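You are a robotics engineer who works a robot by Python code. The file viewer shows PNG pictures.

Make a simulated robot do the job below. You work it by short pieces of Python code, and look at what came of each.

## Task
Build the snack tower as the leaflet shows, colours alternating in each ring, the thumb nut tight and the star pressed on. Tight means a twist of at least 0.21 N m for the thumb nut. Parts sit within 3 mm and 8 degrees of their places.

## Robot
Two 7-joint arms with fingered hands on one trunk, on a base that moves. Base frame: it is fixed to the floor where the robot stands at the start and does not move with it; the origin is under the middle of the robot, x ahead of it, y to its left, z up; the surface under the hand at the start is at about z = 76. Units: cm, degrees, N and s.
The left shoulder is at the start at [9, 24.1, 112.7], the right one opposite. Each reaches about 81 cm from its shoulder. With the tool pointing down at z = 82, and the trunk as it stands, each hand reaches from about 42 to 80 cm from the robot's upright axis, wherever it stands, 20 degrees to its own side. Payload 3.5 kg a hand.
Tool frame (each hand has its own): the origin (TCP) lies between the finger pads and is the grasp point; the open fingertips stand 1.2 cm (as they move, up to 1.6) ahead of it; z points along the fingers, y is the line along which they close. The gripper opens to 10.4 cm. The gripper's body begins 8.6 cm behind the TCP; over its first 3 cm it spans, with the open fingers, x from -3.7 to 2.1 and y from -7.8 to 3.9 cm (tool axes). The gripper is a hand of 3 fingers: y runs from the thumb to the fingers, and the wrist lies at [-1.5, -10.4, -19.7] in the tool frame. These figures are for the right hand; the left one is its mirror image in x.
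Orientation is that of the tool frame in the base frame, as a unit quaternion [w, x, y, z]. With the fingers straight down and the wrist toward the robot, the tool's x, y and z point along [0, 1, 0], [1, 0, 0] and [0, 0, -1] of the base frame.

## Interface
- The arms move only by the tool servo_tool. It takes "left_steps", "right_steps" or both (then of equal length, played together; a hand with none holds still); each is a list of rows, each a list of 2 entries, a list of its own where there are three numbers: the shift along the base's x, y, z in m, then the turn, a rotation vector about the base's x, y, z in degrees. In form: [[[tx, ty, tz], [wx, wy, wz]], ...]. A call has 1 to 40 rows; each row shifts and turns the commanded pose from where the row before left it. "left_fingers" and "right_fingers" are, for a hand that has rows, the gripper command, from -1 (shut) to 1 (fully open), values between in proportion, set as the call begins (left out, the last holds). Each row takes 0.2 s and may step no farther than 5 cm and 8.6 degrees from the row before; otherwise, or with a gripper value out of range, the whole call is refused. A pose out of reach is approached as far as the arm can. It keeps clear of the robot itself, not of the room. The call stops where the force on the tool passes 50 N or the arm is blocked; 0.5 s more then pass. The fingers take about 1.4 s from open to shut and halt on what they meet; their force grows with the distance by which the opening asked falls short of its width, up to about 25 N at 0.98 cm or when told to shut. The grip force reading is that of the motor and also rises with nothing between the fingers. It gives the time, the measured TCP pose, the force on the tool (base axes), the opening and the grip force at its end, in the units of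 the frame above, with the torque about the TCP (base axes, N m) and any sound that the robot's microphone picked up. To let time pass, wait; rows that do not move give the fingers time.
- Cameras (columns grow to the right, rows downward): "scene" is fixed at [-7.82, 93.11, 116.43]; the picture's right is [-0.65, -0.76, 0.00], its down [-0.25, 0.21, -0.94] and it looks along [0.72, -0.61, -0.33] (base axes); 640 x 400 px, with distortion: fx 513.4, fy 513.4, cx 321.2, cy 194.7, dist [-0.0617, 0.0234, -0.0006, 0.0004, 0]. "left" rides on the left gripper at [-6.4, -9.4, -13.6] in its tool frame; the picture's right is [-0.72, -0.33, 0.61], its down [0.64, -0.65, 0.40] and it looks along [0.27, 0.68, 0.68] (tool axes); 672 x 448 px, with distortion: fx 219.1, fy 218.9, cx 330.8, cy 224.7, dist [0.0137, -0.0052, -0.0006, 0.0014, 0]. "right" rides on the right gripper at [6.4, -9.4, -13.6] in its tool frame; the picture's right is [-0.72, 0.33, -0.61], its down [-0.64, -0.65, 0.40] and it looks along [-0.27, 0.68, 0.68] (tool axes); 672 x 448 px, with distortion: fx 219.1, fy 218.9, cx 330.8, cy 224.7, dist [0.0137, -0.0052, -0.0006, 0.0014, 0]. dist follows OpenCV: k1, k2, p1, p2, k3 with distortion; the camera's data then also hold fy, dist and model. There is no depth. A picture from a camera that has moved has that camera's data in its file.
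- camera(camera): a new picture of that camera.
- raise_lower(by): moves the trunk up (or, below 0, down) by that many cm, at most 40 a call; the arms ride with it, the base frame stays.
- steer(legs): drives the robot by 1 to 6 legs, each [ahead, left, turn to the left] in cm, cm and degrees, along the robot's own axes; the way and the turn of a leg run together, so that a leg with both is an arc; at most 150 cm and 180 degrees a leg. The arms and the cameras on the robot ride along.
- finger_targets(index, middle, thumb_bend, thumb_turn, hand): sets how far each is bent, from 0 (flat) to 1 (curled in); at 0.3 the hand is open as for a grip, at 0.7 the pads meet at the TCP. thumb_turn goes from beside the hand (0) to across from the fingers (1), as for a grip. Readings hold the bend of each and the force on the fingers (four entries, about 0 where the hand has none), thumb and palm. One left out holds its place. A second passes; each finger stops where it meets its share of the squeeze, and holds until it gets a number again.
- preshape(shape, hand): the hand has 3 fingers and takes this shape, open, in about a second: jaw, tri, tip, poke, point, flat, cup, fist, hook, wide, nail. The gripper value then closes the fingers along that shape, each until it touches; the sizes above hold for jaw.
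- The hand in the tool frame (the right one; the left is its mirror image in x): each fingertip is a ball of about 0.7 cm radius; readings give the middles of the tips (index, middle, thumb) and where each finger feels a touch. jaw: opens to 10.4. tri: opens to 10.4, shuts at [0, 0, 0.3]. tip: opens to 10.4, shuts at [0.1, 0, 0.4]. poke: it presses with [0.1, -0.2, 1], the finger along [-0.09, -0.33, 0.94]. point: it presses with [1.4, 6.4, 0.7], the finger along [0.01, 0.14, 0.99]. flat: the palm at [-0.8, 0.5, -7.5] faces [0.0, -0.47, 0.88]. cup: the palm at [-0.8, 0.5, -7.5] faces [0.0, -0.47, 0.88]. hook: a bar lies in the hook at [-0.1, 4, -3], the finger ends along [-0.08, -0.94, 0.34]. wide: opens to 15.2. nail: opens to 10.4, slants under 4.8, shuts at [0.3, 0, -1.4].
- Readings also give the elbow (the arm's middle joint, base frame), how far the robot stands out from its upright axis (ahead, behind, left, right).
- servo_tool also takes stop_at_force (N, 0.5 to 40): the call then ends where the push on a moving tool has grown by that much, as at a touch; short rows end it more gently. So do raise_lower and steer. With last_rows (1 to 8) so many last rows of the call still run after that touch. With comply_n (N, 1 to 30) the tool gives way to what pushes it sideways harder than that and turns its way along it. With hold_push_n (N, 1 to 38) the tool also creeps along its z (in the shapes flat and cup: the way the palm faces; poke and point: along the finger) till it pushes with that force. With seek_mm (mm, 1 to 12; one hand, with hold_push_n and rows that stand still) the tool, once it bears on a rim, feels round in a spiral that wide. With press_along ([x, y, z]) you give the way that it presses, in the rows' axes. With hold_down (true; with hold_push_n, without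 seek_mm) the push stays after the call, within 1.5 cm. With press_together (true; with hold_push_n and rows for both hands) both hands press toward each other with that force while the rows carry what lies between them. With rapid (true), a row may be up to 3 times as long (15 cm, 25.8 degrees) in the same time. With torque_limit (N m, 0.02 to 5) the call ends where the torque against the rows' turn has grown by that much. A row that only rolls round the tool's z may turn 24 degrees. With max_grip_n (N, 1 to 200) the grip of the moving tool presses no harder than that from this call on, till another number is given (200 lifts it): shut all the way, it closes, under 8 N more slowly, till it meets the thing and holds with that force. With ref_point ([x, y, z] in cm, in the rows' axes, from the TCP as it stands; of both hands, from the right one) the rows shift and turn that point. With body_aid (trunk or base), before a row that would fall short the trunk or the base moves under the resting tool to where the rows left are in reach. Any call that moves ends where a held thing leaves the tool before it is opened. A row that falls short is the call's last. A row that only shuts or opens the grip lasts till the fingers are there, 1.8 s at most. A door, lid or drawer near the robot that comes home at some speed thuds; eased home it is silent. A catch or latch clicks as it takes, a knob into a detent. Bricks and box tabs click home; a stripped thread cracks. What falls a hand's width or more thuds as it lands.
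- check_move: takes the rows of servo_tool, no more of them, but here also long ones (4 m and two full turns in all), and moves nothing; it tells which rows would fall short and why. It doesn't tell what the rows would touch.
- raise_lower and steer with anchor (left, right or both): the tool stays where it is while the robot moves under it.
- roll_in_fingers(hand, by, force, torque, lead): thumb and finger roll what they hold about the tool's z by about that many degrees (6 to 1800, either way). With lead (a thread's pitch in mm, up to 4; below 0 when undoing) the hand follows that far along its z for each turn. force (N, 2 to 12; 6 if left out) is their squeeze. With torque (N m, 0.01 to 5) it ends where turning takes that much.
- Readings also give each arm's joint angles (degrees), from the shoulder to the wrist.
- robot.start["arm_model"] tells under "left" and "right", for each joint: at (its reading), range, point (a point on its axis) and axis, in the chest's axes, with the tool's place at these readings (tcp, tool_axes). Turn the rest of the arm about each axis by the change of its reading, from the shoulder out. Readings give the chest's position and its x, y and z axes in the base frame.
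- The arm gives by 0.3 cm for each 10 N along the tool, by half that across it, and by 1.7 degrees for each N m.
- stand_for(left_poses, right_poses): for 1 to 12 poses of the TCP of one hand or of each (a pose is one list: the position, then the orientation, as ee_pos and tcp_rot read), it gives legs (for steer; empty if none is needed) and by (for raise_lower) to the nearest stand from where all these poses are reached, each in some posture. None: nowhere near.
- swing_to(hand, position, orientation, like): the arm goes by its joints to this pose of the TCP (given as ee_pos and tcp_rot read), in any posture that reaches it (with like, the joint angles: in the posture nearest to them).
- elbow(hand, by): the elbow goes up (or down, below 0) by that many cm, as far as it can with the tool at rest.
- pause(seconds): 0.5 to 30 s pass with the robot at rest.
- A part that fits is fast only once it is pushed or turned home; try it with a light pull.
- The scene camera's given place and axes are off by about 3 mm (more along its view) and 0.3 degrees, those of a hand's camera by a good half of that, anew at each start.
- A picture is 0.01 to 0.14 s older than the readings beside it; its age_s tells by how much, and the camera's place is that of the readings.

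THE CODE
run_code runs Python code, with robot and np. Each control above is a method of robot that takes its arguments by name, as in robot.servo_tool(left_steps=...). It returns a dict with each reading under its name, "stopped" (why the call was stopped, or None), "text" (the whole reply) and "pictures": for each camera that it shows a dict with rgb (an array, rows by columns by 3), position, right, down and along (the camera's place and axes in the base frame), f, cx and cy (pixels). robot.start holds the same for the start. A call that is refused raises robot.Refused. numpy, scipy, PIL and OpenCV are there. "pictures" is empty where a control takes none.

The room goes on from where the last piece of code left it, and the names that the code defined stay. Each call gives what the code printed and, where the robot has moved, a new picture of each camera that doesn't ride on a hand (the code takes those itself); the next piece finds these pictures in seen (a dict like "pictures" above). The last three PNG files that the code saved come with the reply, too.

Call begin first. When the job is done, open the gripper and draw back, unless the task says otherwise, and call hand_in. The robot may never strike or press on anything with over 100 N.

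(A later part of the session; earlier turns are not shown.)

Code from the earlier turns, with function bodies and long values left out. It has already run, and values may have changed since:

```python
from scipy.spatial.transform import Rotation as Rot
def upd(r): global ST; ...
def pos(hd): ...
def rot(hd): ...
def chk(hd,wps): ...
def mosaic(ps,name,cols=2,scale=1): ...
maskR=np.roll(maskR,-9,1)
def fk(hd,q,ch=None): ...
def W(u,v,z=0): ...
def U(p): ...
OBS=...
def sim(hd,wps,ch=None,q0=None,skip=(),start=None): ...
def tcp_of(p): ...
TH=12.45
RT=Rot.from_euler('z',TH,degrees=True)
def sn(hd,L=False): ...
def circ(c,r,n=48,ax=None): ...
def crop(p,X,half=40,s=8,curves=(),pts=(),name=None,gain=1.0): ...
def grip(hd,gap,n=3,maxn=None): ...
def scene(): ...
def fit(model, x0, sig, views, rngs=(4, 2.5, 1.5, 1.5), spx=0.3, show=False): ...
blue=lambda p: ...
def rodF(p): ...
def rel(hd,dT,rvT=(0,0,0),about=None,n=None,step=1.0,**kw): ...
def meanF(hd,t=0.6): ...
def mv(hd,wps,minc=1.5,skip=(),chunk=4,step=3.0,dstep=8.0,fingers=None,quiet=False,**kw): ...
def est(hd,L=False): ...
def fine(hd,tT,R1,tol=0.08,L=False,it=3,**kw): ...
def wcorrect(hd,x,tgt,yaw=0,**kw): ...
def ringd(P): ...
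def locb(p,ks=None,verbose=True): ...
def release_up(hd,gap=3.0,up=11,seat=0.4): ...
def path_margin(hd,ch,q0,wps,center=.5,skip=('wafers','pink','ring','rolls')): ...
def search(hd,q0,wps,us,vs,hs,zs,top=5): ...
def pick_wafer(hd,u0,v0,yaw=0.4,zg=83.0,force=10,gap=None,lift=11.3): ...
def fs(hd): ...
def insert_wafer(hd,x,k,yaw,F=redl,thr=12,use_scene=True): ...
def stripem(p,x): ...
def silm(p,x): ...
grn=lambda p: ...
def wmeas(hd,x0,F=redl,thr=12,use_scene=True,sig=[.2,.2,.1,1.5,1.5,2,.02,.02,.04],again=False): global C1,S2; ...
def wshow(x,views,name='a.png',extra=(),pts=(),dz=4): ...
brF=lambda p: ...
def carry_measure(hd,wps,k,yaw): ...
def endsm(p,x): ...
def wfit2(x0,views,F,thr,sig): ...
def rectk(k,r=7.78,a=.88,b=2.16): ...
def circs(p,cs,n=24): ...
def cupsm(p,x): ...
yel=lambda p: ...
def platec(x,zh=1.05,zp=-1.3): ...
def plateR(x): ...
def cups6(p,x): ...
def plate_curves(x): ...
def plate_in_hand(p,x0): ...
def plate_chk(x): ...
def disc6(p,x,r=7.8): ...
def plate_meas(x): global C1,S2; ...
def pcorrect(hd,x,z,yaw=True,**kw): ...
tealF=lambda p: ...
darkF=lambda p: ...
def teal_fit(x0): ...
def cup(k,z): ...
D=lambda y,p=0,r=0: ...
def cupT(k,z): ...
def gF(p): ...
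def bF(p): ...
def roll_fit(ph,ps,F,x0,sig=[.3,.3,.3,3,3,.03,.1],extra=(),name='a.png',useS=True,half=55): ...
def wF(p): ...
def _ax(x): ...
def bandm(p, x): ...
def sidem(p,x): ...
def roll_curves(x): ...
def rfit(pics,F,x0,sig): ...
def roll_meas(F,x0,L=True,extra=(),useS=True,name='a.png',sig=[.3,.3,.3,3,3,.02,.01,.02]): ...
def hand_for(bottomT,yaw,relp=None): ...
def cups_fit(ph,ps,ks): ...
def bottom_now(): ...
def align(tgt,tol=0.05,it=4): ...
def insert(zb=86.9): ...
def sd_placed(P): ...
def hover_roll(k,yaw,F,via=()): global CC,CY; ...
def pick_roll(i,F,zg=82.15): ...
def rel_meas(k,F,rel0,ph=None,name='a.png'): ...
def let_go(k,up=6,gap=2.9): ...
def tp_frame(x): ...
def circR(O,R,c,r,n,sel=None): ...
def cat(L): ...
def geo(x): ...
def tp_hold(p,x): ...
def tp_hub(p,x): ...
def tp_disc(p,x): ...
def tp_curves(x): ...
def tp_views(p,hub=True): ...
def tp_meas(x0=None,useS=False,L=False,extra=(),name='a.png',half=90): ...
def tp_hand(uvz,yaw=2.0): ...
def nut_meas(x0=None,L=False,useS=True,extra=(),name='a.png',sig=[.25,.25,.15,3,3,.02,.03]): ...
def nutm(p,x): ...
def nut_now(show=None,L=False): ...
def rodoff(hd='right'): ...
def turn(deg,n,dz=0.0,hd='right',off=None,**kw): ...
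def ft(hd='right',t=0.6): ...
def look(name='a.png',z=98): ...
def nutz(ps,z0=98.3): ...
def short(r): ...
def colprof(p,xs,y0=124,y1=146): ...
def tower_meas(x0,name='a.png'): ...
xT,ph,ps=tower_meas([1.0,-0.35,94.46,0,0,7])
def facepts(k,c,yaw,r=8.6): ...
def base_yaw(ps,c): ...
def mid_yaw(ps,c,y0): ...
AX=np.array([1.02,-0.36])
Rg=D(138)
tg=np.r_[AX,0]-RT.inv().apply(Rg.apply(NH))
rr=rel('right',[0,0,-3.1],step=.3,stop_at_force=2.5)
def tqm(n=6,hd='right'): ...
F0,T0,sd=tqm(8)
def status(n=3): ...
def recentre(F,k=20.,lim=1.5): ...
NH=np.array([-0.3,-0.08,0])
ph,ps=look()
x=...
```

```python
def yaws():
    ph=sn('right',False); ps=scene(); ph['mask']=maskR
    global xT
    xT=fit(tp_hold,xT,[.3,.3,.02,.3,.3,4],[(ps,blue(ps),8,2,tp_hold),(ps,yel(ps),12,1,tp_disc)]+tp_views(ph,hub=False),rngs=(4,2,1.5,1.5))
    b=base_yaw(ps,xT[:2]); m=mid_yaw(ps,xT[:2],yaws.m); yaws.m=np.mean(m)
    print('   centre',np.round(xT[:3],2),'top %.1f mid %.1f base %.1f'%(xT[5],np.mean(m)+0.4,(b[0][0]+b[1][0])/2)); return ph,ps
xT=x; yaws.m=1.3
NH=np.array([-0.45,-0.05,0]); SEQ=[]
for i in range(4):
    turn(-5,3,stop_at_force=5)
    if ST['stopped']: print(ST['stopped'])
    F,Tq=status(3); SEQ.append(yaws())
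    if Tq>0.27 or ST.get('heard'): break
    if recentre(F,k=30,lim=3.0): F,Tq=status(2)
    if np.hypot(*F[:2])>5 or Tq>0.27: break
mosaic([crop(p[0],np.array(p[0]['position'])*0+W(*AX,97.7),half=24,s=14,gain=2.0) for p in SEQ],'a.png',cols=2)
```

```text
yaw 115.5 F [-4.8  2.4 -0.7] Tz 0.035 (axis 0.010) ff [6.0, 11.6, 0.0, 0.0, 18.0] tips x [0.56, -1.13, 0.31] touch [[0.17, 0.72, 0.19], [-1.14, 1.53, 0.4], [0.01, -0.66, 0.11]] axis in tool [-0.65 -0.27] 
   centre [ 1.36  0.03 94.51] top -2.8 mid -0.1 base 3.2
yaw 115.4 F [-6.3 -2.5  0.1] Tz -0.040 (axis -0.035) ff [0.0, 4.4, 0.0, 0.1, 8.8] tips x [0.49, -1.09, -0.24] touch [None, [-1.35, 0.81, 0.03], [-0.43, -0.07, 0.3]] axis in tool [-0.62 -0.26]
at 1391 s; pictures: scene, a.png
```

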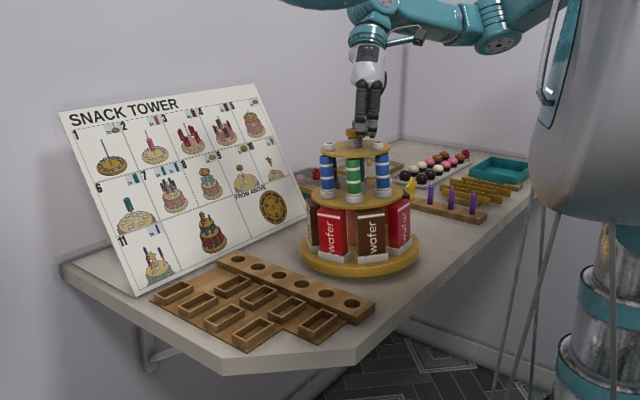

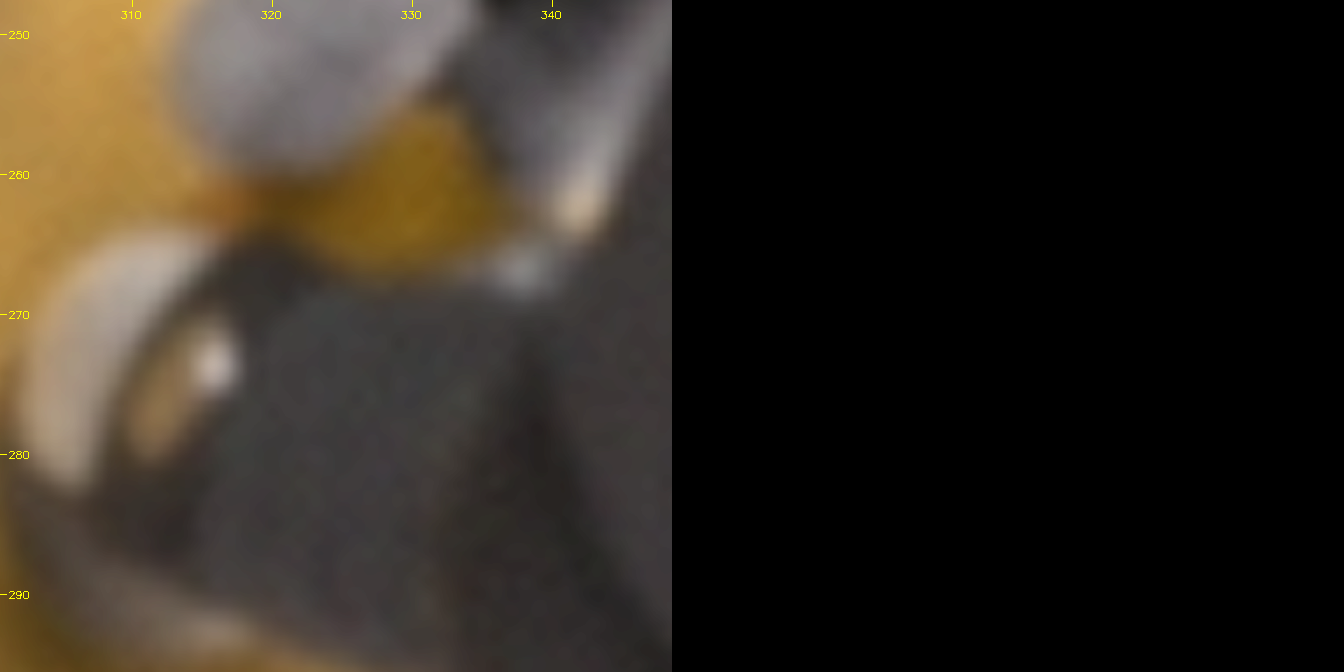

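```python
ps2=scene(); fs('right'); print(ST.get('right_touch'), ST.get('heard'), ST['right_mean force'], np.round(U(pos('right')),2))
mosaic([crop(ps,W(0,0,87),half=85,s=4),crop(ps2,W(0,0,87),half=85,s=4)],'a.png')
```

```text
fingers 1.66 [0.0, 4.4, 0.0, 0.1, 8.8, 0.1] [[0.49, 0.41, 0.05], [-1.09, 1.22, -0.13], [-0.24, -0.23, -0.22]] [0.72, 0.7, 0.65, 1.0]
[None, [-1.35, 0.81, 0.03], [-0.43, -0.07, 0.3]] None [-5.43, -4.49, 0.25] [ 0.46 -0.42 98.03]
at 1391 s; pictures: a.png
```

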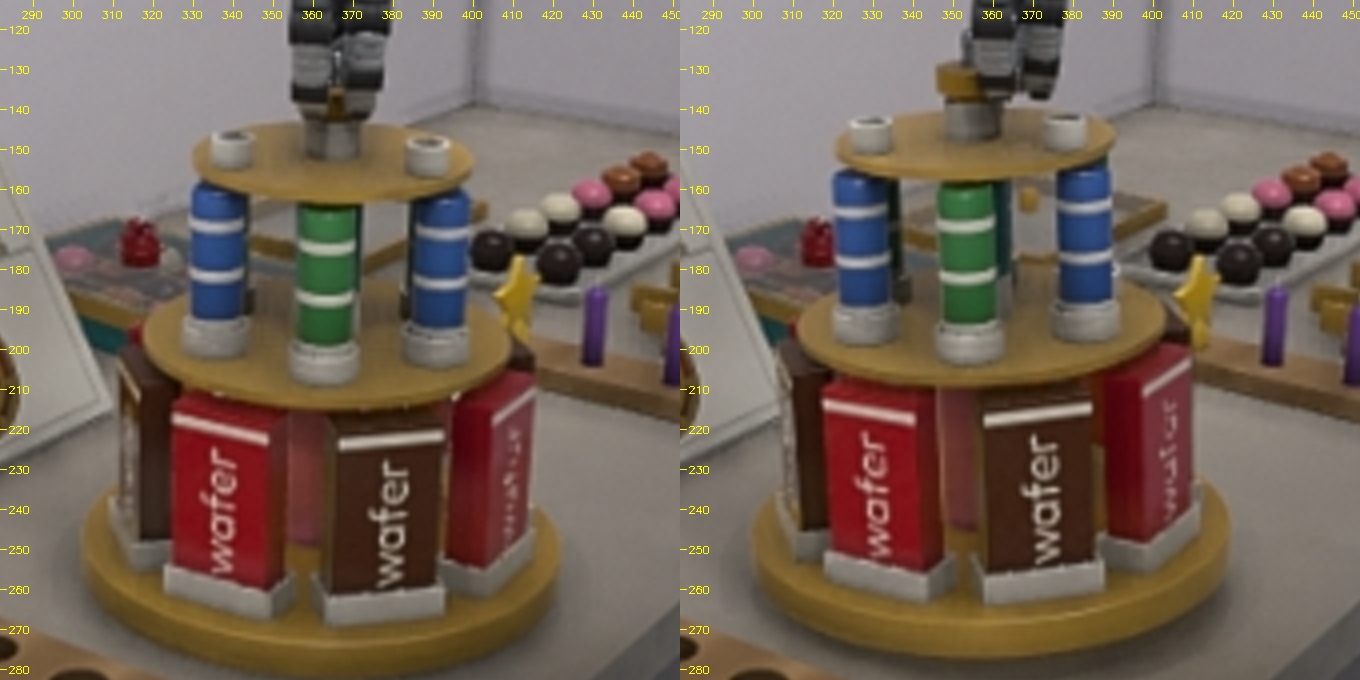

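```python
F=np.array(ST['right_mean force'])-F0
for i in range(9):
    d=RT.inv().apply(np.r_[F[:2],0]); d/=np.linalg.norm(d)
    rel('right',0.4*d,n=8)
    F=meanF('right',0.5)-F0
    print(np.round(U(pos('right')),2),np.round(F,1),ST['right_finger forces'],ST['right_finger_gap'],ST.get('heard'))
    if np.hypot(*F[:2])<0.8: break
ps2=scene()
mosaic([crop(ps,W(0,0,87),half=85,s=4),crop(ps2,W(0,0,87),half=85,s=4)],'a.png')
```

```text
[-0.14 -0.59 98.13] [-7.1  1.  -0.6] [0.0, 0.1, 0.0, 0.0, 0.0, 0.0] 0.07 None
[-0.45 -0.55 98.  ] [-6.   1.  -2.2] [0.0, 0.1, 0.1, 0.0, 0.0, 0.1] 0.08 None
[-0.78 -0.28 97.84] [-6.6 -0.1 -3.1] [0.1, 0.1, 0.1, 0.1, 0.1, 0.0] 0.06 None
[-1.12 -0.2  98.02] [-6.   0.3 -3.4] [0.0, 0.1, 0.0, 0.0, 0.0, 0.0] 0.06 None
[-1.35 -0.24 98.  ] [-0.7  0.6  0.4] [0.0, 0.0, 0.0, 0.0, 0.0, 0.1] 0.05 None
[-1.41  0.06 97.81] [-0.3  0.1 -0.1] [0.1, 0.0, 0.0, 0.0, 0.1, 0.1] 0.05 None
at 1406 s; pictures: scene, a.png
```

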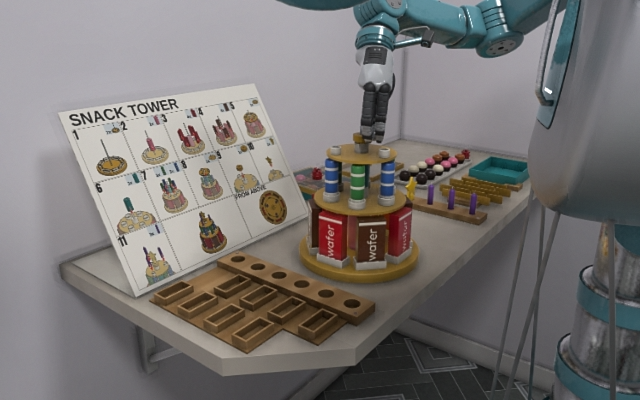

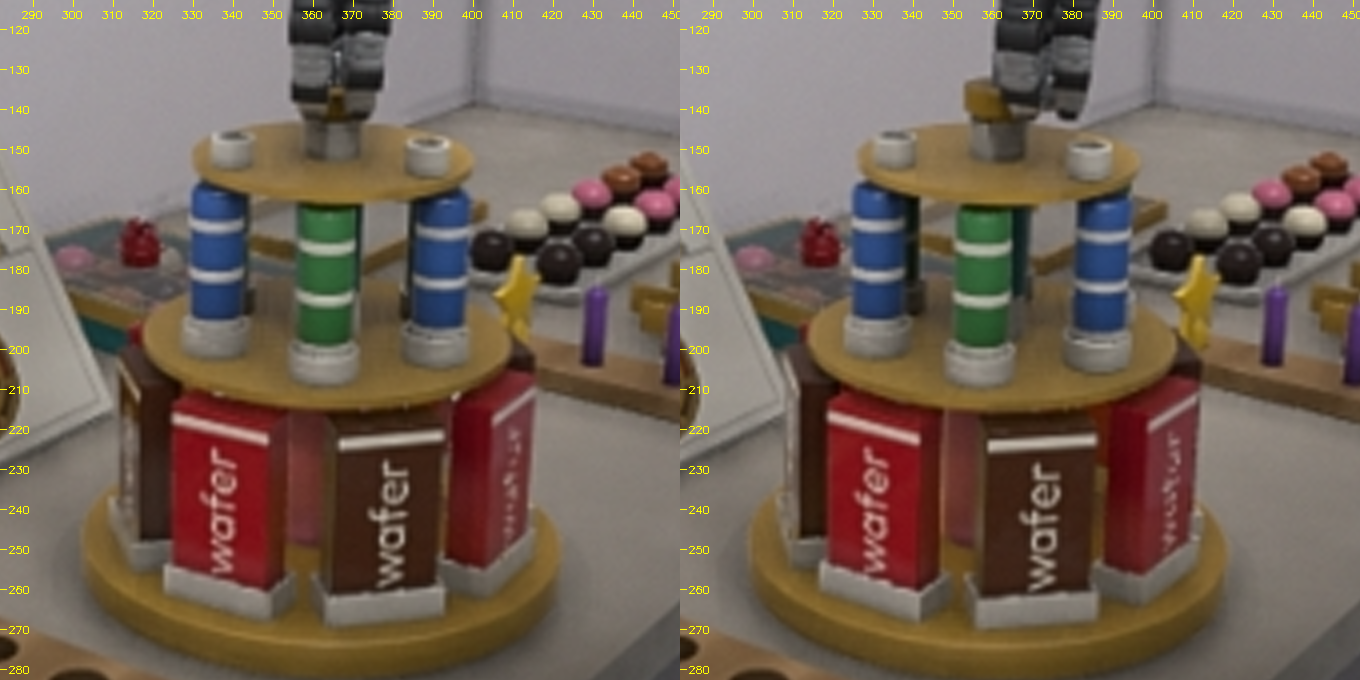

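```python
rel('right',[-0.5,-0.3,0],n=2)
rr=rel('right',[0,0,6],step=.6,stop_at_force=3); print(rr['stopped'])
grip('right',4.6,n=4)
ok=mv('right',[(W(2,-0.5,104),D(120))],minc=0.8,quiet=True)
xT,ph,ps=tower_meas([1.5,0.0,94.46,0,0,-3])
print(base_yaw(ps,xT[:2]),mid_yaw(ps,xT[:2],-1))
```

```text
None
loc n 150 med 0.38 corr [-0.04  0.03  0.04 -0.02 -0.05  0.02]
top plate [ 1.36  0.2  94.42 -0.38  0.1  -3.91] ([29, 36, 51], 0.17)
nut [ 1.38  0.2  97.98  0.01 -0.03  1.4   0.84] ([49], 0.08)
[(1.5, 0.98), (1.0, 0.98)] [-4.1, -3.0, -0.9]
at 1413 s; pictures: scene, a.png
```

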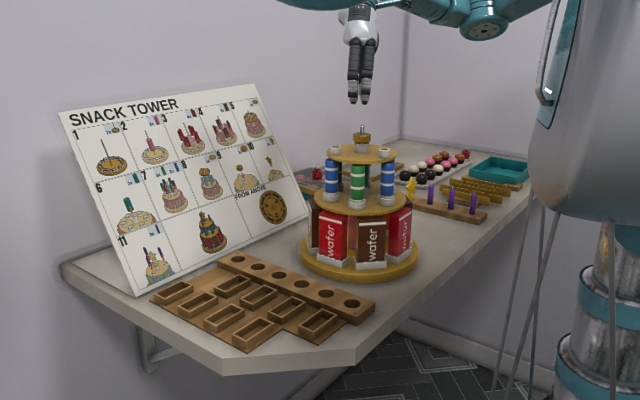

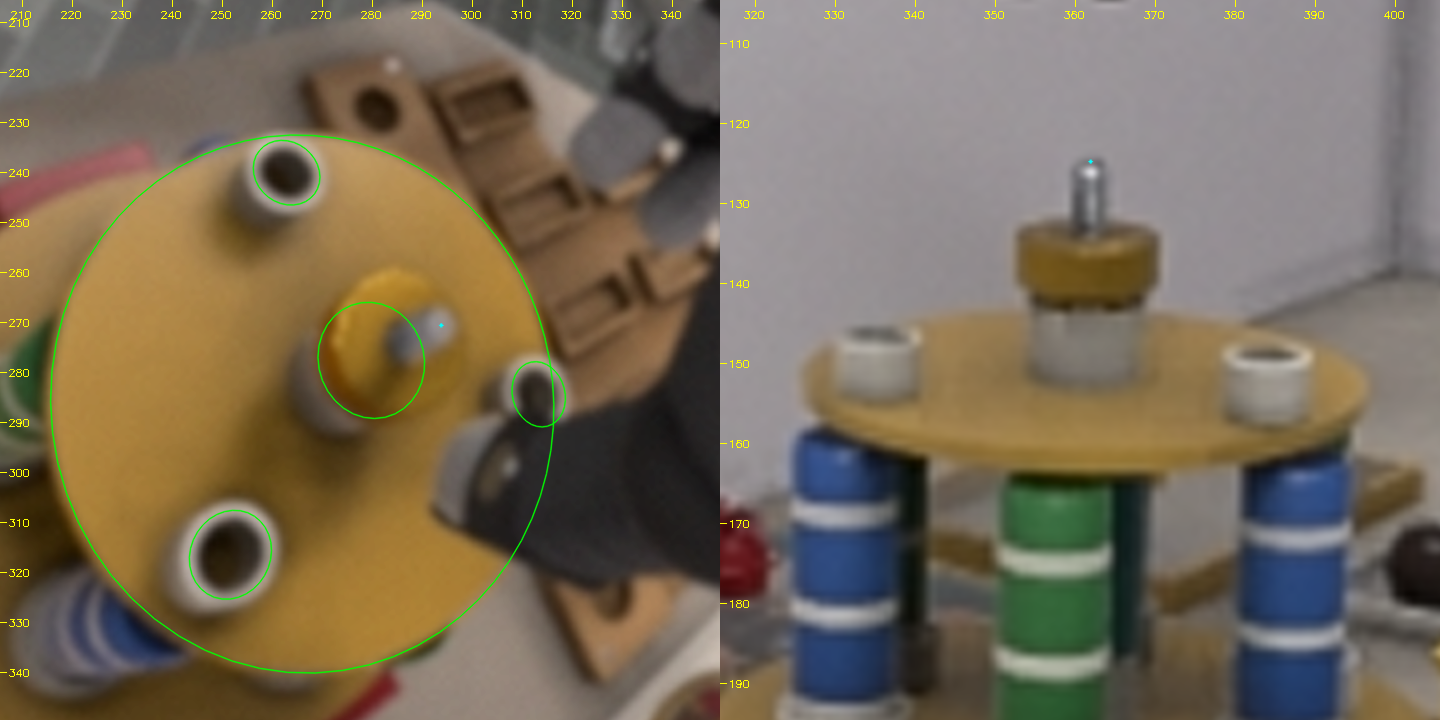

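```python
AX=np.array([1.36,0.2]); BY=1.25
if 'OBS0' not in globals(): OBS0=dict(OBS)
for k in ('rod','pink','ring','mid','teal','r2','top'):
    OBS[k]=(lambda f: (lambda P: f(np.asarray(P)-np.r_[AX,0])))(OBS0[k])
a=np.radians(157.5+BY); PP=np.r_[AX+9.75*np.array([np.cos(a),np.sin(a)]),77.87]; print(PP)
def tiltR(yaw,d,t):
    ax=RT.apply([np.sin(np.radians(d)),-np.cos(np.radians(d)),0]); return Rot.from_rotvec(ax*t,degrees=True)*D(yaw)
qL=np.array(ST['left_joint angles'])
for yaw,d,t in [(-111,-21,33),(-100,-21,33),(-90,-21,33),(-80,-21,35)]:
    Rl=tiltR(yaw,d,t); zd=RT.inv().apply(Rl.apply([0,0,1]))
    tc=W(*PP)-Rl.apply([-0.1,-0.2,0.3])+[0,0,0.7]
    wps=[(W(-4,22,108),D(-80)),(tc+RT.apply([-4,1.5,12]),Rl),(tc+RT.apply([-1,0.4,3]),Rl),(tc,Rl)]
    s=sim('left',wps,skip=('ring',)); print(yaw,np.round(zd,2),s,chk('left',wps).split('\n')[0])
    f=fk('left',s[2]); print('    ',[np.round(U(a)).tolist() for a in f[2]])
```

```text
[-7.73  3.73 77.87]
-111 [ 0.51 -0.2  -0.84] ((3.3, 'mid', 'f1'), np.float64(0.0), array([  20.,   24.,  -59.,   92.,   64.,  -44., -100.])) every row is in reach
     [[-40.0, 15.0, 131.0], [-41.0, 22.0, 131.0], [-40.0, 26.0, 123.0], [-34.0, 33.0, 104.0], [-27.0, 29.0, 100.0], [-13.0, 17.0, 97.0], [-12.0, 13.0, 93.0]]
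-100 [ 0.51 -0.2  -0.84] ((2.8, 'mid', 'f1'), np.float64(0.0), array([ 17.,  26., -58.,  92.,  65., -36., -95.])) every row is in reach
     [[-40.0, 15.0, 131.0], [-41.0, 22.0, 131.0], [-40.0, 26.0, 123.0], [-36.0, 34.0, 104.0], [-29.0, 30.0, 99.0], [-14.0, 18.0, 95.0], [-13.0, 14.0, 92.0]]
-90 [ 0.51 -0.2  -0.84] ((2.3, 'mid', 'f1'), np.float64(0.0), array([ 15.,  27., -59.,  92.,  66., -28., -89.])) every row is in reach
     [[-40.0, 15.0, 131.0], [-41.0, 22.0, 131.0], [-40.0, 26.0, 123.0], [-37.0, 34.0, 103.0], [-30.0, 30.0, 99.0], [-16.0, 18.0, 94.0], [-14.0, 14.0, 91.0]]
-80 [ 0.54 -0.21 -0.82] ((2.0, 'mid', 'f1'), np.float64(0.02), array([ 16.,  29., -64.,  92.,  68., -15., -82.])) every row is in reach
     [[-40.0, 15.0, 131.0], [-41.0, 22.0, 131.0], [-40.0, 26.0, 123.0], [-37.0, 35.0, 104.0], [-30.0, 31.0, 99.0], [-18.0, 18.0, 93.0], [-15.0, 14.0, 90.0]]
at 1413 s; pictures: scene
```

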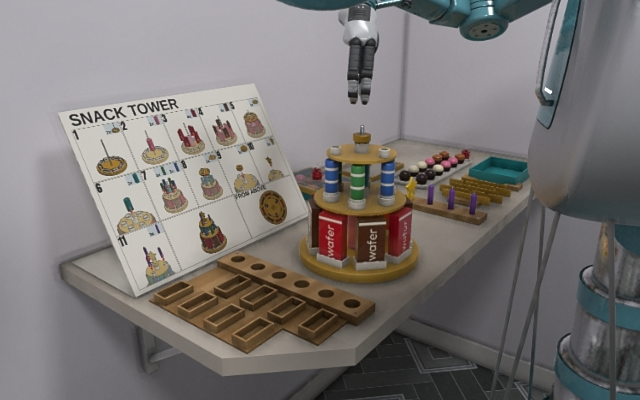

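```python
r=upd(robot.preshape(shape='poke',hand='left')); fs('left')
Rl=tiltR(-108,-21,34)
tip=np.array(ST['left_fingertips'][0]); print(tip)
tc=W(*PP)-Rl.apply(tip)+[0,0,0.7]
ok=mv('left',[(W(-4,22,108),D(-80)),(tc+RT.apply([-4,1.5,12]),Rl),(tc+RT.apply([-1.5,0.6,3]),Rl)],minc=1.0)
pl=sn('left',True); ps=scene()
mosaic([crop(pl,W(*PP)+[0,0,2],half=72,s=5,gain=1.4,pts=[W(*PP)],curves=[circ(W(*AX,77.87),10.8)]),crop(ps,W(*PP)+[0,0,4],half=45,s=8,pts=[W(*PP)],curves=[circ(W(*AX,77.87),10.8)])],'a.png')
```

```text
fingers 0.01 [0.0, 0.0, 0.0, 0.0, 0.1, 0.1] [[-0.04, 0.36, 0.46], [0.83, -0.28, -4.12], [-1.14, 0.1, -3.65]] [0.68, 0.89, 1.0, 0.93]
[-0.04  0.36  0.46]
left T [-9.13  5.02 81.99] yaw -108.4 z [ 0.52 -0.2  -0.83] F [0.8, 0.0, 0.1] gap 0.01 gf 0.1 J [ 17.  30. -57. 102.  62. -44. -94.] elb [-36.  36. 105.] stop: None
   worst (2.3, 'ring', 'f1')
loc n 10 med 0.30 corr [-0.03  0.   -0.01 -0.01 -0.03  0.02]
at 1422 s; pictures: scene, a.png
```

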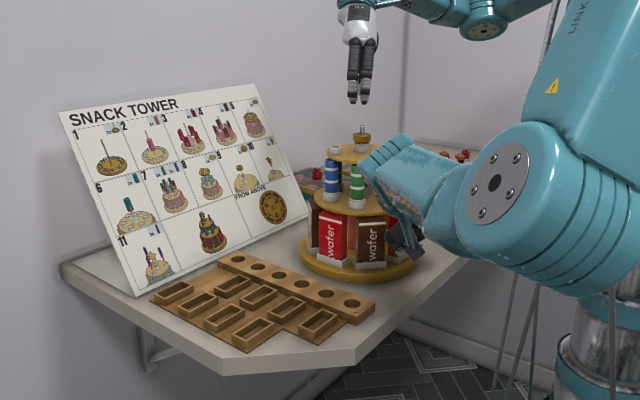

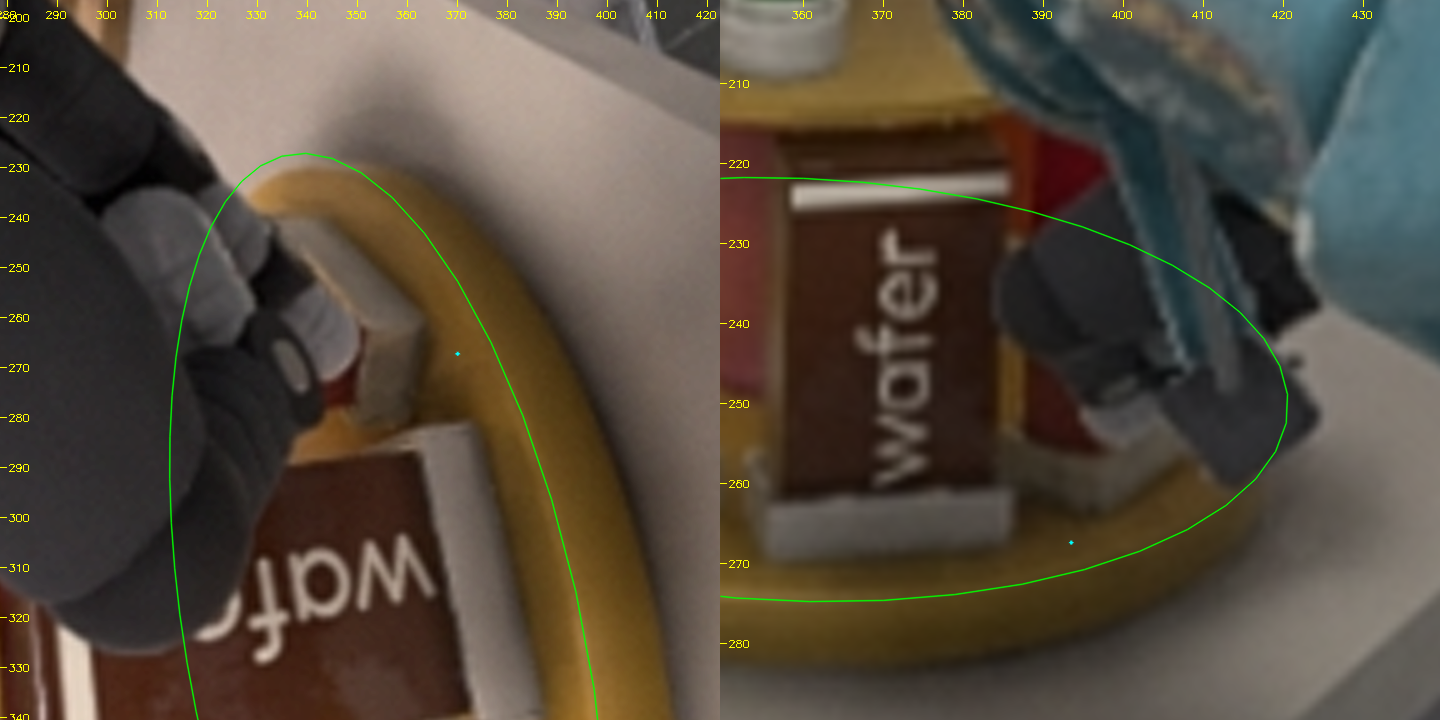

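```python
tip=np.array(ST['left_fingertips'][0]); tc=W(*PP)-Rl.apply(tip)+[0,0,0.7]
fine('left',U(tc)+[0,0,1.6],Rl,tol=0.12,stop_at_force=3)
FL0=meanF('left',0.6)
rr=rel('left',[0,0,-2.2],step=.15,stop_at_force=3); print(rr['stopped'])
def ltip():
    ph=sn('left',False); tp,tR=tcp_of(ph)[:2]; t=U(tp+tR.apply(ST['left_fingertips'][0])); 
    print('tip',np.round(t,2),'r %.2f'%np.hypot(*(t[:2]-AX)),'F',np.round(np.array(ST['left_mean force'])-FL0,1),ST['left_finger forces'],ST.get('left_touch')); return ph
pl=ltip()
if abs(U(pos('left'))[2]-U(tc)[2])<0.45:
    r=upd(robot.servo_tool(left_steps=[[[0,0,0],[0,0,0]]]*8,hold_push_n=16,press_along=[0,0,-1],hold_down=True)); print(r['stopped'])
    pl=ltip()
ps=scene()
mosaic([crop(pl,W(*PP)+[0,0,2],half=72,s=5,gain=1.4,pts=[W(*PP)]),crop(ps,W(*PP)+[0,0,4],half=45,s=8,pts=[W(*PP)])],'a.png')
```

```text
stopped in row 12 (left hand): the force on the tool changed by as much as was asked; the commanded pose now lies on the row's line, as far along as the tool got
tip [-7.59  3.9  78.72] r 9.68 F [-0.2  0.4  0.9] [0.6, 0.0, 0.1, 0.0, 0.0, 0.1] [[-0.52, 0.38, 1.11], None, None]
None
tip [-7.63  3.73 78.62] r 9.66 F [-1.5  0.9 16.1] [17.0, 0.0, 0.1, 0.0, 0.1, 0.0] [[-0.54, 0.27, 1.1], None, None]
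at 1432 s; pictures: scene, a.png
```

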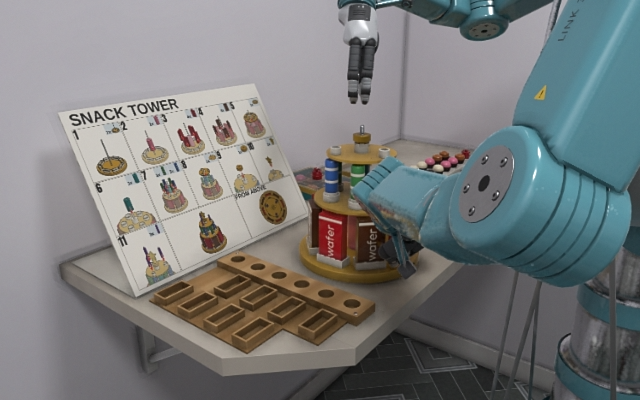

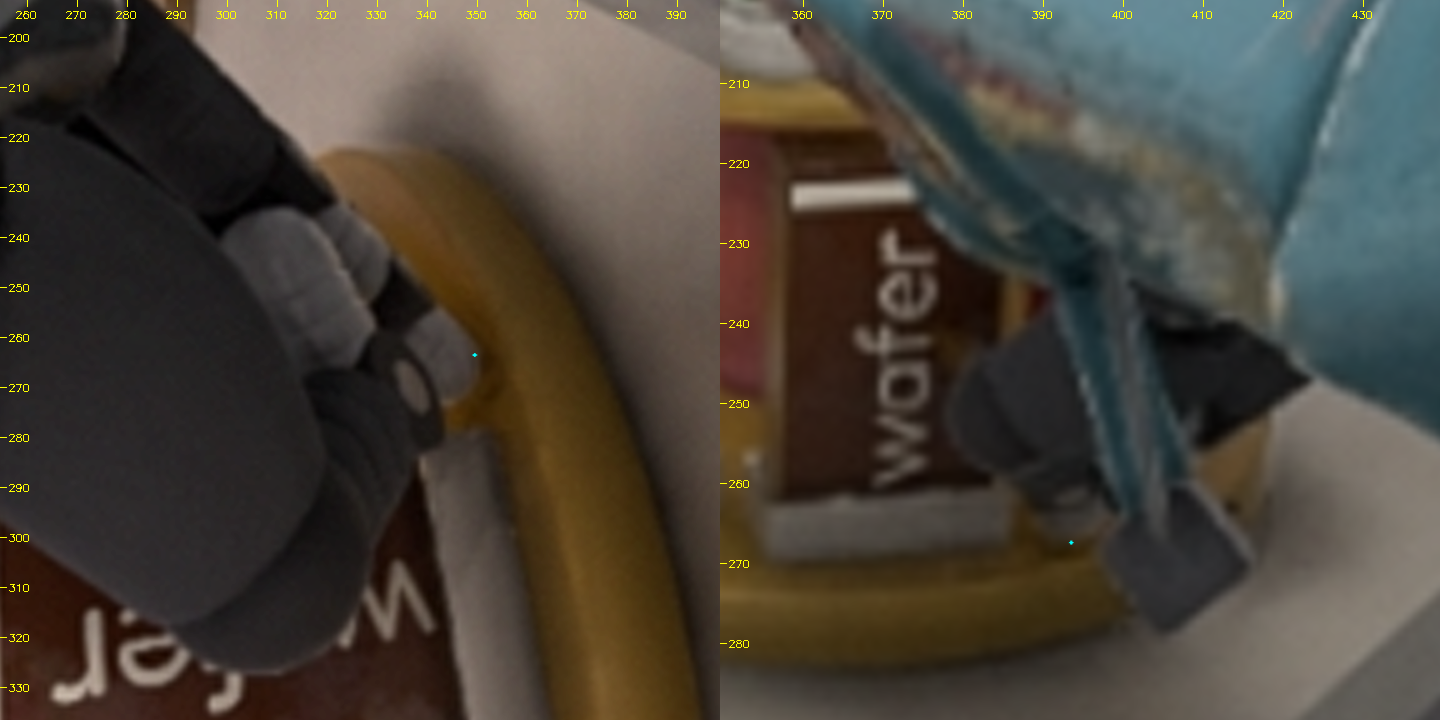

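```python
Rg=D(126)
NH=np.array([0.05,0.05,0])
tg=np.r_[AX,0]-RT.inv().apply(Rg.apply(NH))
ok=mv('right',[(W(tg[0],tg[1],101.5),Rg)],minc=0.3,quiet=True)
sn('right',True)
fine('right',[tg[0],tg[1],101.0],Rg,tol=0.12)
rr=rel('right',[0,0,-3.1],step=.3,stop_at_force=2.5); print(rr['stopped'])
fine('right',[tg[0],tg[1],97.85],Rg,tol=0.06,stop_at_force=2.5,it=4)
print(np.round(est('right')[0],2),np.round(tg,2))
F0,T0,sd=tqm(6); print(np.round(F0,2),np.round(T0,3),np.round(sd,3),'left',ST['left_mean force'])
for mx in (6,14):
    grip('right',None,n=8 if mx==6 else 4,maxn=mx); F,Tq=status(2); print('    left',ST['left_mean force'],'gap',ST['right_finger_gap'])
ph,ps=look()
```

```text
loc n 99 med 0.40 corr [-0.06  0.01  0.07  0.01 -0.06  0.03]
None
[ 1.4   0.13 97.95] [1.43 0.19 0.  ]
[ 0.05 -0.28  0.09] [-0.02 -0.    0.01] [0.03 0.02 0.02] left [-0.75, -3.13, 15.74]
yaw 126.0 F [-0.2  2.  -0.3] Tz -0.038 (axis -0.036) ff [2.5, 2.0, 0.0, 0.0, 2.7] tips x [0.61, -1.16, 0.01] touch [[0.58, 1.6, 0.37], [-0.7, 1.34, 0.36], [-0.02, -1.3, 0.28]] axis in tool [0.05 0.11] 
    left [-2.07, 2.38, 15.99] gap 2.31
yaw 126.0 F [-0.7  1.7 -0.4] Tz 0.002 (axis 0.003) ff [6.2, 3.0, 0.1, 0.0, 7.9] tips x [0.52, -1.18, 0.13] touch [[0.63, 1.7, 0.37], [-0.8, 1.29, 0.43], [0.0, -1.23, 0.28]] axis in tool [0.04 0.11] 
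    left [-2.94, 2.79, 15.78] gap 2.19
at 1451 s; pictures: scene, a.png
```

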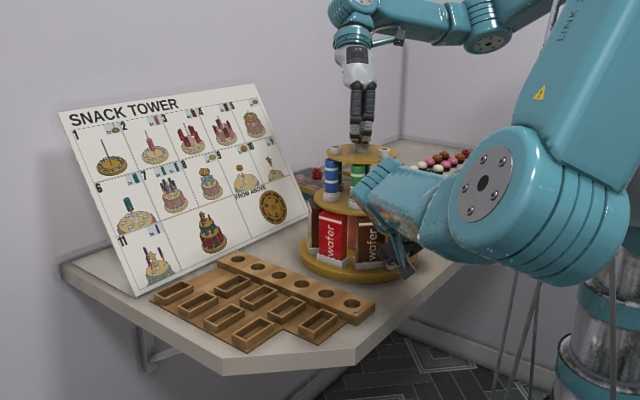

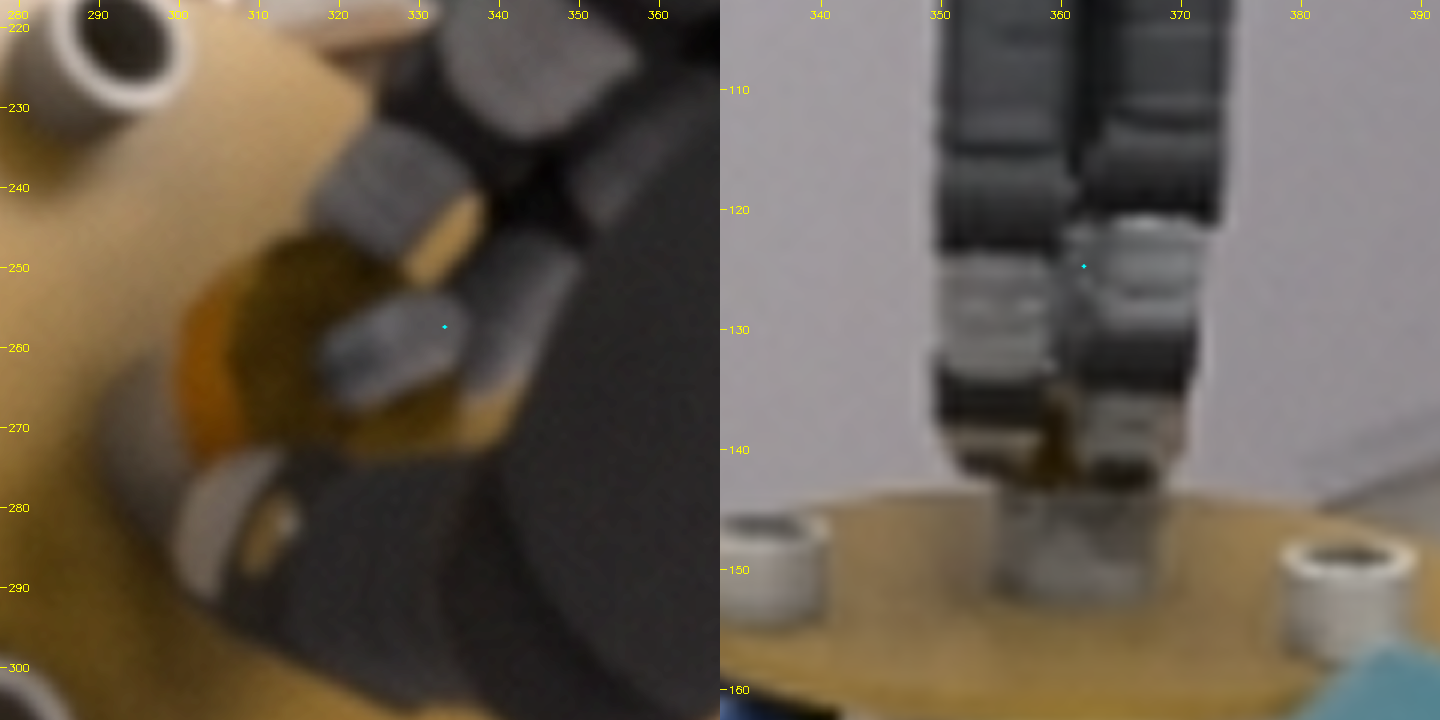

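```python
def topyaw():
    global xT
    ph=sn('right',False); ph['mask']=maskR
    x=fit(tp_hold,[*AX,94.43,0,0,xT[5]],[.2,.2,.02,.3,.3,4],tp_views(ph,hub=False),rngs=(3,2,1.5,1.5)); xT=x
    print('    top',np.round(x[[0,1,5]],2),'left',ST['left_mean force'],'gap',ST['right_finger_gap']); return ph
grip('right',None,n=5,maxn=25); F,Tq=status(2); SEQ=[topyaw()]
def tighten(nsteps,goal,step=3):
    for i in range(nsteps):
        turn(-step,2,stop_at_force=8)
        if ST['stopped']: print(ST['stopped'])
        if ST['right_finger_gap']<1.75: print('slipping'); grip('right',4.2,n=4); return False
        F,Tq=status(2); SEQ.append(topyaw())
        if ST['right_finger_gap']<1.75 or np.hypot(*F[:2])>11: print('slipping'); grip('right',4.2,n=4); return False
        if Tq>goal or ST.get('heard'): return True
    return True
if ST['right_finger forces'][4]>17: ok=tighten(5,0.27)
mosaic([crop(p,W(*AX,97.7),half=24,s=10,gain=2.0) for p in SEQ],'a.png',cols=3)
```

```text
yaw 126.0 F [-0.9  0.8 -0.2] Tz -0.033 (axis -0.033) ff [12.0, 5.5, 0.1, 0.0, 16.3] tips x [0.58, -1.24, 0.06] touch [[0.57, 1.64, 0.33], [-0.77, 1.31, 0.4], [-0.04, -1.25, 0.31]] axis in tool [0.03 0.13] 
    top [ 1.35  0.18 -3.75] left [-1.14, 0.94, 14.69] gap 2.11
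at 1454 s; pictures: scene, a.png
```

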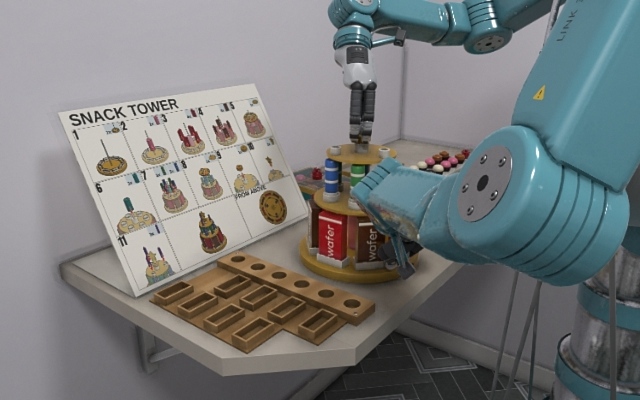

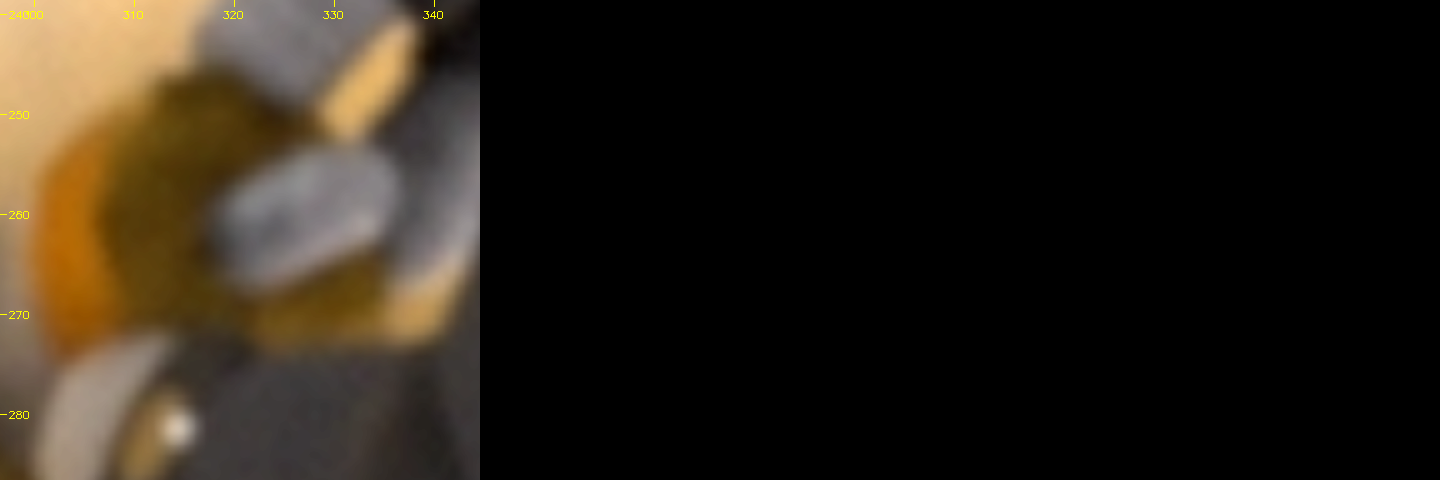

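```python
grip('right',None,n=5,maxn=200); F,Tq=status(2); SEQ=[topyaw()]
if ST['right_finger forces'][4]>17: ok=tighten(5,0.27)
mosaic([crop(p,W(*AX,97.7),half=24,s=10,gain=2.0) for p in SEQ],'a.png',cols=3)
```

```text
yaw 125.7 F [-1.   1.6 -0. ] Tz -0.088 (axis -0.087) ff [15.4, 7.3, 0.1, 0.0, 21.4] tips x [0.49, -1.24, 0.02] touch [[0.6, 1.66, 0.37], [-0.8, 1.33, 0.42], [-0.06, -1.21, 0.31]] axis in tool [0.03 0.14] 
    top [ 1.35  0.17 -3.84] left [-1.59, 0.41, 14.84] gap 2.0
yaw 123.1 F [ 0.8  1.1 -0.1] Tz -0.103 (axis -0.103) ff [14.6, 7.5, 0.1, 0.0, 21.4] tips x [0.65, -1.06, -0.02] touch [[0.62, 1.68, 0.47], [-0.75, 1.37, 0.41], [0.0, -1.13, 0.27]] axis in tool [0.03 0.02] 
    top [ 1.29  0.23 -3.7 ] left [-2.3, 1.58, 15.74] gap 1.98
yaw 120.4 F [1.8 0.5 0.1] Tz 0.032 (axis 0.032) ff [14.8, 6.9, 0.0, 0.0, 22.9] tips x [0.62, -1.13, -0.02] touch [[0.58, 1.57, 0.43], [-0.81, 1.26, 0.28], [0.01, -1.19, 0.33]] axis in tool [0.12 0.06] 
    top [ 1.34  0.24 -3.85] left [-2.7, 1.89, 15.95] gap 1.94
yaw 117.1 F [ 1.9 -0.4 -0. ] Tz 0.117 (axis 0.116) ff [15.9, 7.8, 0.0, 0.0, 24.0] tips x [0.48, -1.06, 0.09] touch [[0.58, 1.54, 0.42], [-0.86, 1.16, 0.33], [-0.02, -1.2, 0.31]] axis in tool [0.06 0.04] 
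    top [ 1.33  0.23 -4.22] left [-2.67, 1.94, 16.02] gap 1.94
yaw 114.6 F [-0.1 -1.8 -1.5] Tz 0.197 (axis 0.195) ff [15.6, 5.9, 0.1, 0.1, 23.8] tips x [0.46, -1.06, -0.03] touch [[0.5, 1.48, 0.32], [-0.83, 1.24, 0.29], [-0.04, -1.2, 0.32]] axis in tool [0.06 0.1 ] 
    top [ 1.32  0.18 -4.42] left [-0.81, 0.02, 15.26] gap 1.94
yaw 111.7 F [ 0.5 -1.7 -2.1] Tz 0.187 (axis 0.183) ff [14.9, 5.2, 0.0, 0.1, 22.8] tips x [0.67, -1.16, -0.03] touch [[0.55, 1.55, 0.33], [-0.91, 1.07, 0.39], [-0.03, -1.21, 0.36]] axis in tool [0.16 0.12] 
    top [ 1.34  0.2  -4.28] left [-1.31, 0.45, 15.32] gap 1.8
at 1472 s; pictures: scene, a.png
```

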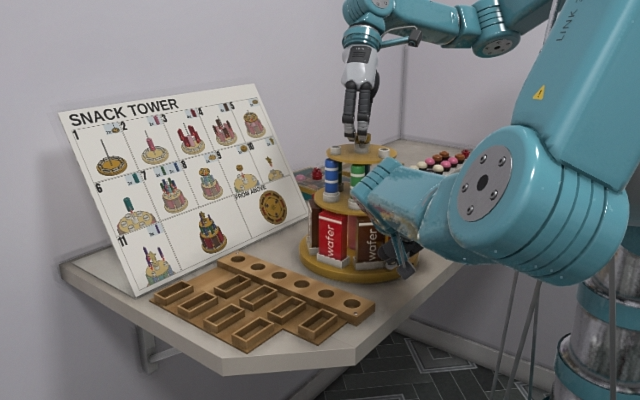

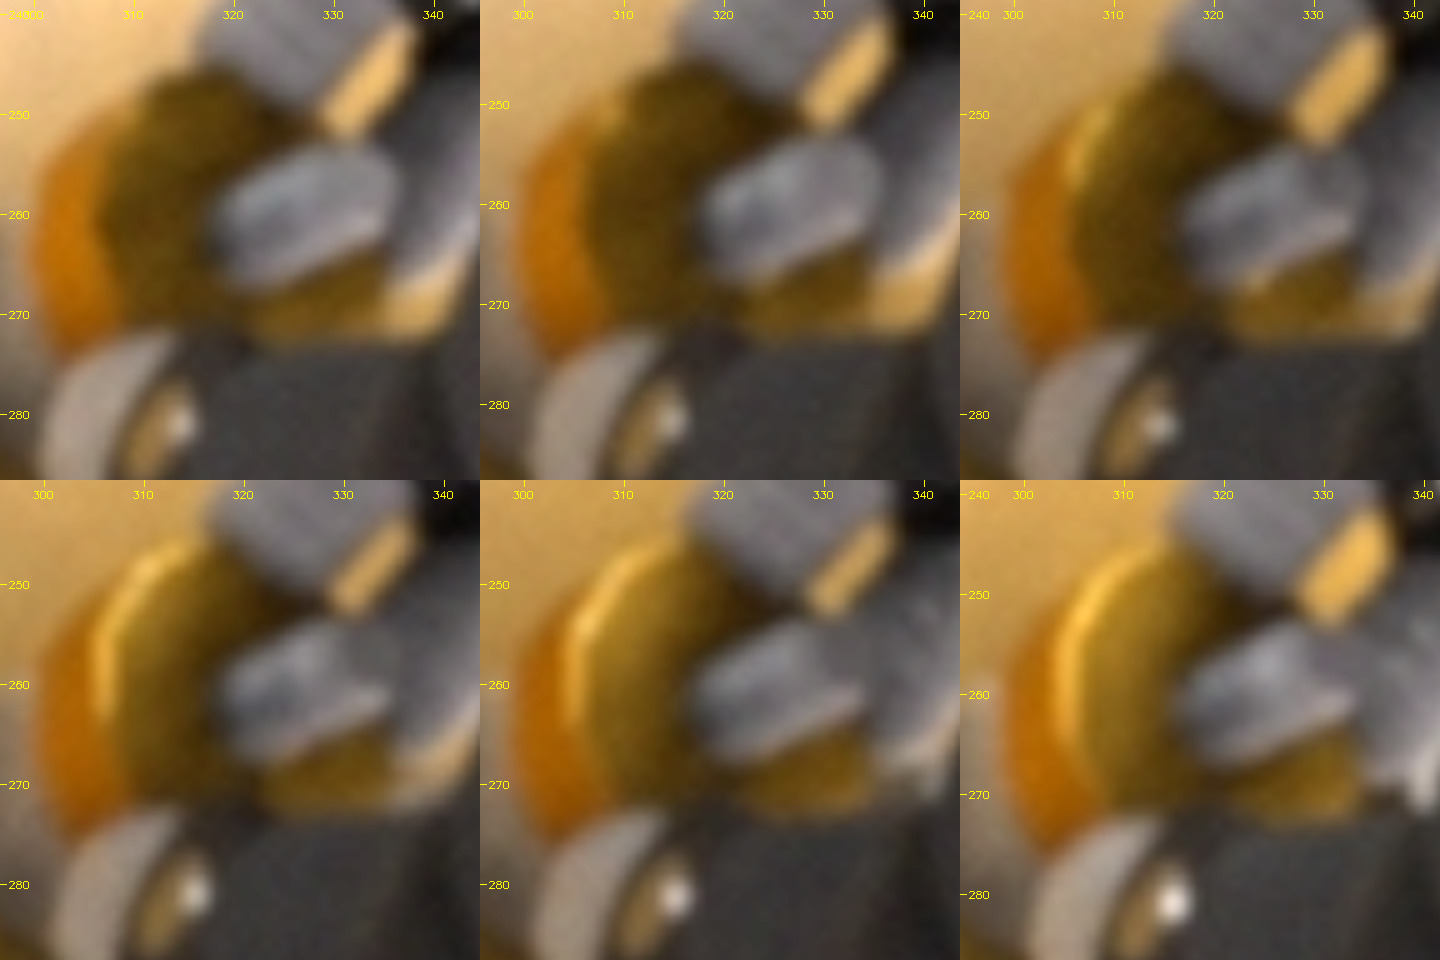

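```python
def tighten(nsteps,goal,step=4,ctr=(-0.03,0.08)):
    for i in range(nsteps):
        ph=sn('right',False); tp,tR=tcp_of(ph)[:2]
        d=W(*AX,U(tp)[2])-tp; e=d-tR.apply([ctr[0],ctr[1],0]); e[2]=0; e=e*0.6
        rows=[[list(map(float,e/2/100)),[0,0,-step/2]]]*2
        upd(robot.servo_tool(right_steps=rows,ref_point=[float(a) for a in d],stop_at_force=8))
        if ST['stopped']: print(ST['stopped'])
        if ST['right_finger_gap']<1.6: print('slipping'); grip('right',4.2,n=4); return False
        F,Tq=status(2); SEQ.append(topyaw())
        if ST['right_finger_gap']<1.6 or np.hypot(*F[:2])>11: print('slipping'); grip('right',4.2,n=4); return False
        if Tq>goal or ST.get('heard'): return True
    return True
SEQ=[]
ok=tighten(6,0.27)
mosaic([crop(p,W(*AX,97.7),half=24,s=10,gain=1.7) for p in SEQ],'a.png',cols=3)
```

```text
yaw 107.8 F [ 2.2 -0.8 -0.3] Tz 0.217 (axis 0.217) ff [16.4, 5.2, 0.0, 0.0, 24.5] tips x [0.67, -1.22, 0.14] touch [[0.61, 1.51, 0.36], [-0.89, 1.0, 0.31], [0.15, -1.21, 0.28]] axis in tool [0.13 0.16] 
    top [ 1.3   0.14 -4.66] left [-1.51, 0.02, 15.8] gap 1.9
yaw 103.4 F [ 2.9 -1.7 -0.2] Tz 0.162 (axis 0.164) ff [15.7, 5.3, 0.0, 0.0, 23.6] tips x [0.63, -1.15, 0.07] touch [[0.53, 1.51, 0.42], [-0.91, 1.0, 0.43], [0.14, -1.2, 0.36]] axis in tool [0.03 0.19] 
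    top [ 1.08  0.07 -6.11] left [-3.0, 1.94, 16.42] gap 1.72
yaw 99.7 F [ 0.4 -4.1 -0.1] Tz 0.177 (axis 0.175) ff [16.3, 5.1, 0.0, 0.0, 25.4] tips x [0.63, -1.09, 0.07] touch [[0.61, 1.56, 0.48], [-0.73, 0.96, 0.36], [0.26, -1.31, 0.24]] axis in tool [0.03 0.05] 
    top [ 1.12  0.17 -5.98] left [-2.27, 2.39, 16.13] gap 1.73
yaw 95.5 F [ 1.5 -4.   0.2] Tz 0.237 (axis 0.236) ff [16.2, 6.2, 0.0, 0.0, 26.3] tips x [0.6, -1.15, -0.11] touch [[0.61, 1.6, 0.32], [-0.93, 1.14, 0.37], [0.14, -1.37, 0.24]] axis in tool [0.03 0.  ] 
    top [ 1.18  0.23 -6.05] left [-2.78, 2.83, 16.18] gap 1.78
yaw 91.6 F [ 2.9 -2.8  0.2] Tz 0.242 (axis 0.244) ff [16.4, 5.3, 0.0, 0.1, 25.5] tips x [0.6, -1.2, -0.02] touch [[0.55, 1.41, 0.19], [-0.9, 1.11, 0.34], [0.1, -1.28, 0.31]] axis in tool [0.01 0.14] 
    top [ 1.16  0.07 -6.25] left [-3.33, 2.61, 17.02] gap 1.88
yaw 87.4 F [ 2.  -3.4 -1.3] Tz 0.222 (axis 0.224) ff [16.4, 5.5, 0.0, 0.0, 25.8] tips x [0.6, -1.06, 0.12] touch [[0.72, 1.4, 0.25], [-0.88, 0.97, 0.37], [0.18, -1.3, 0.35]] axis in tool [0.01 0.19] 
    top [ 1.11  0.04 -6.6 ] left [-3.55, 3.06, 17.33] gap 1.89
at 1492 s; pictures: scene, a.png
```

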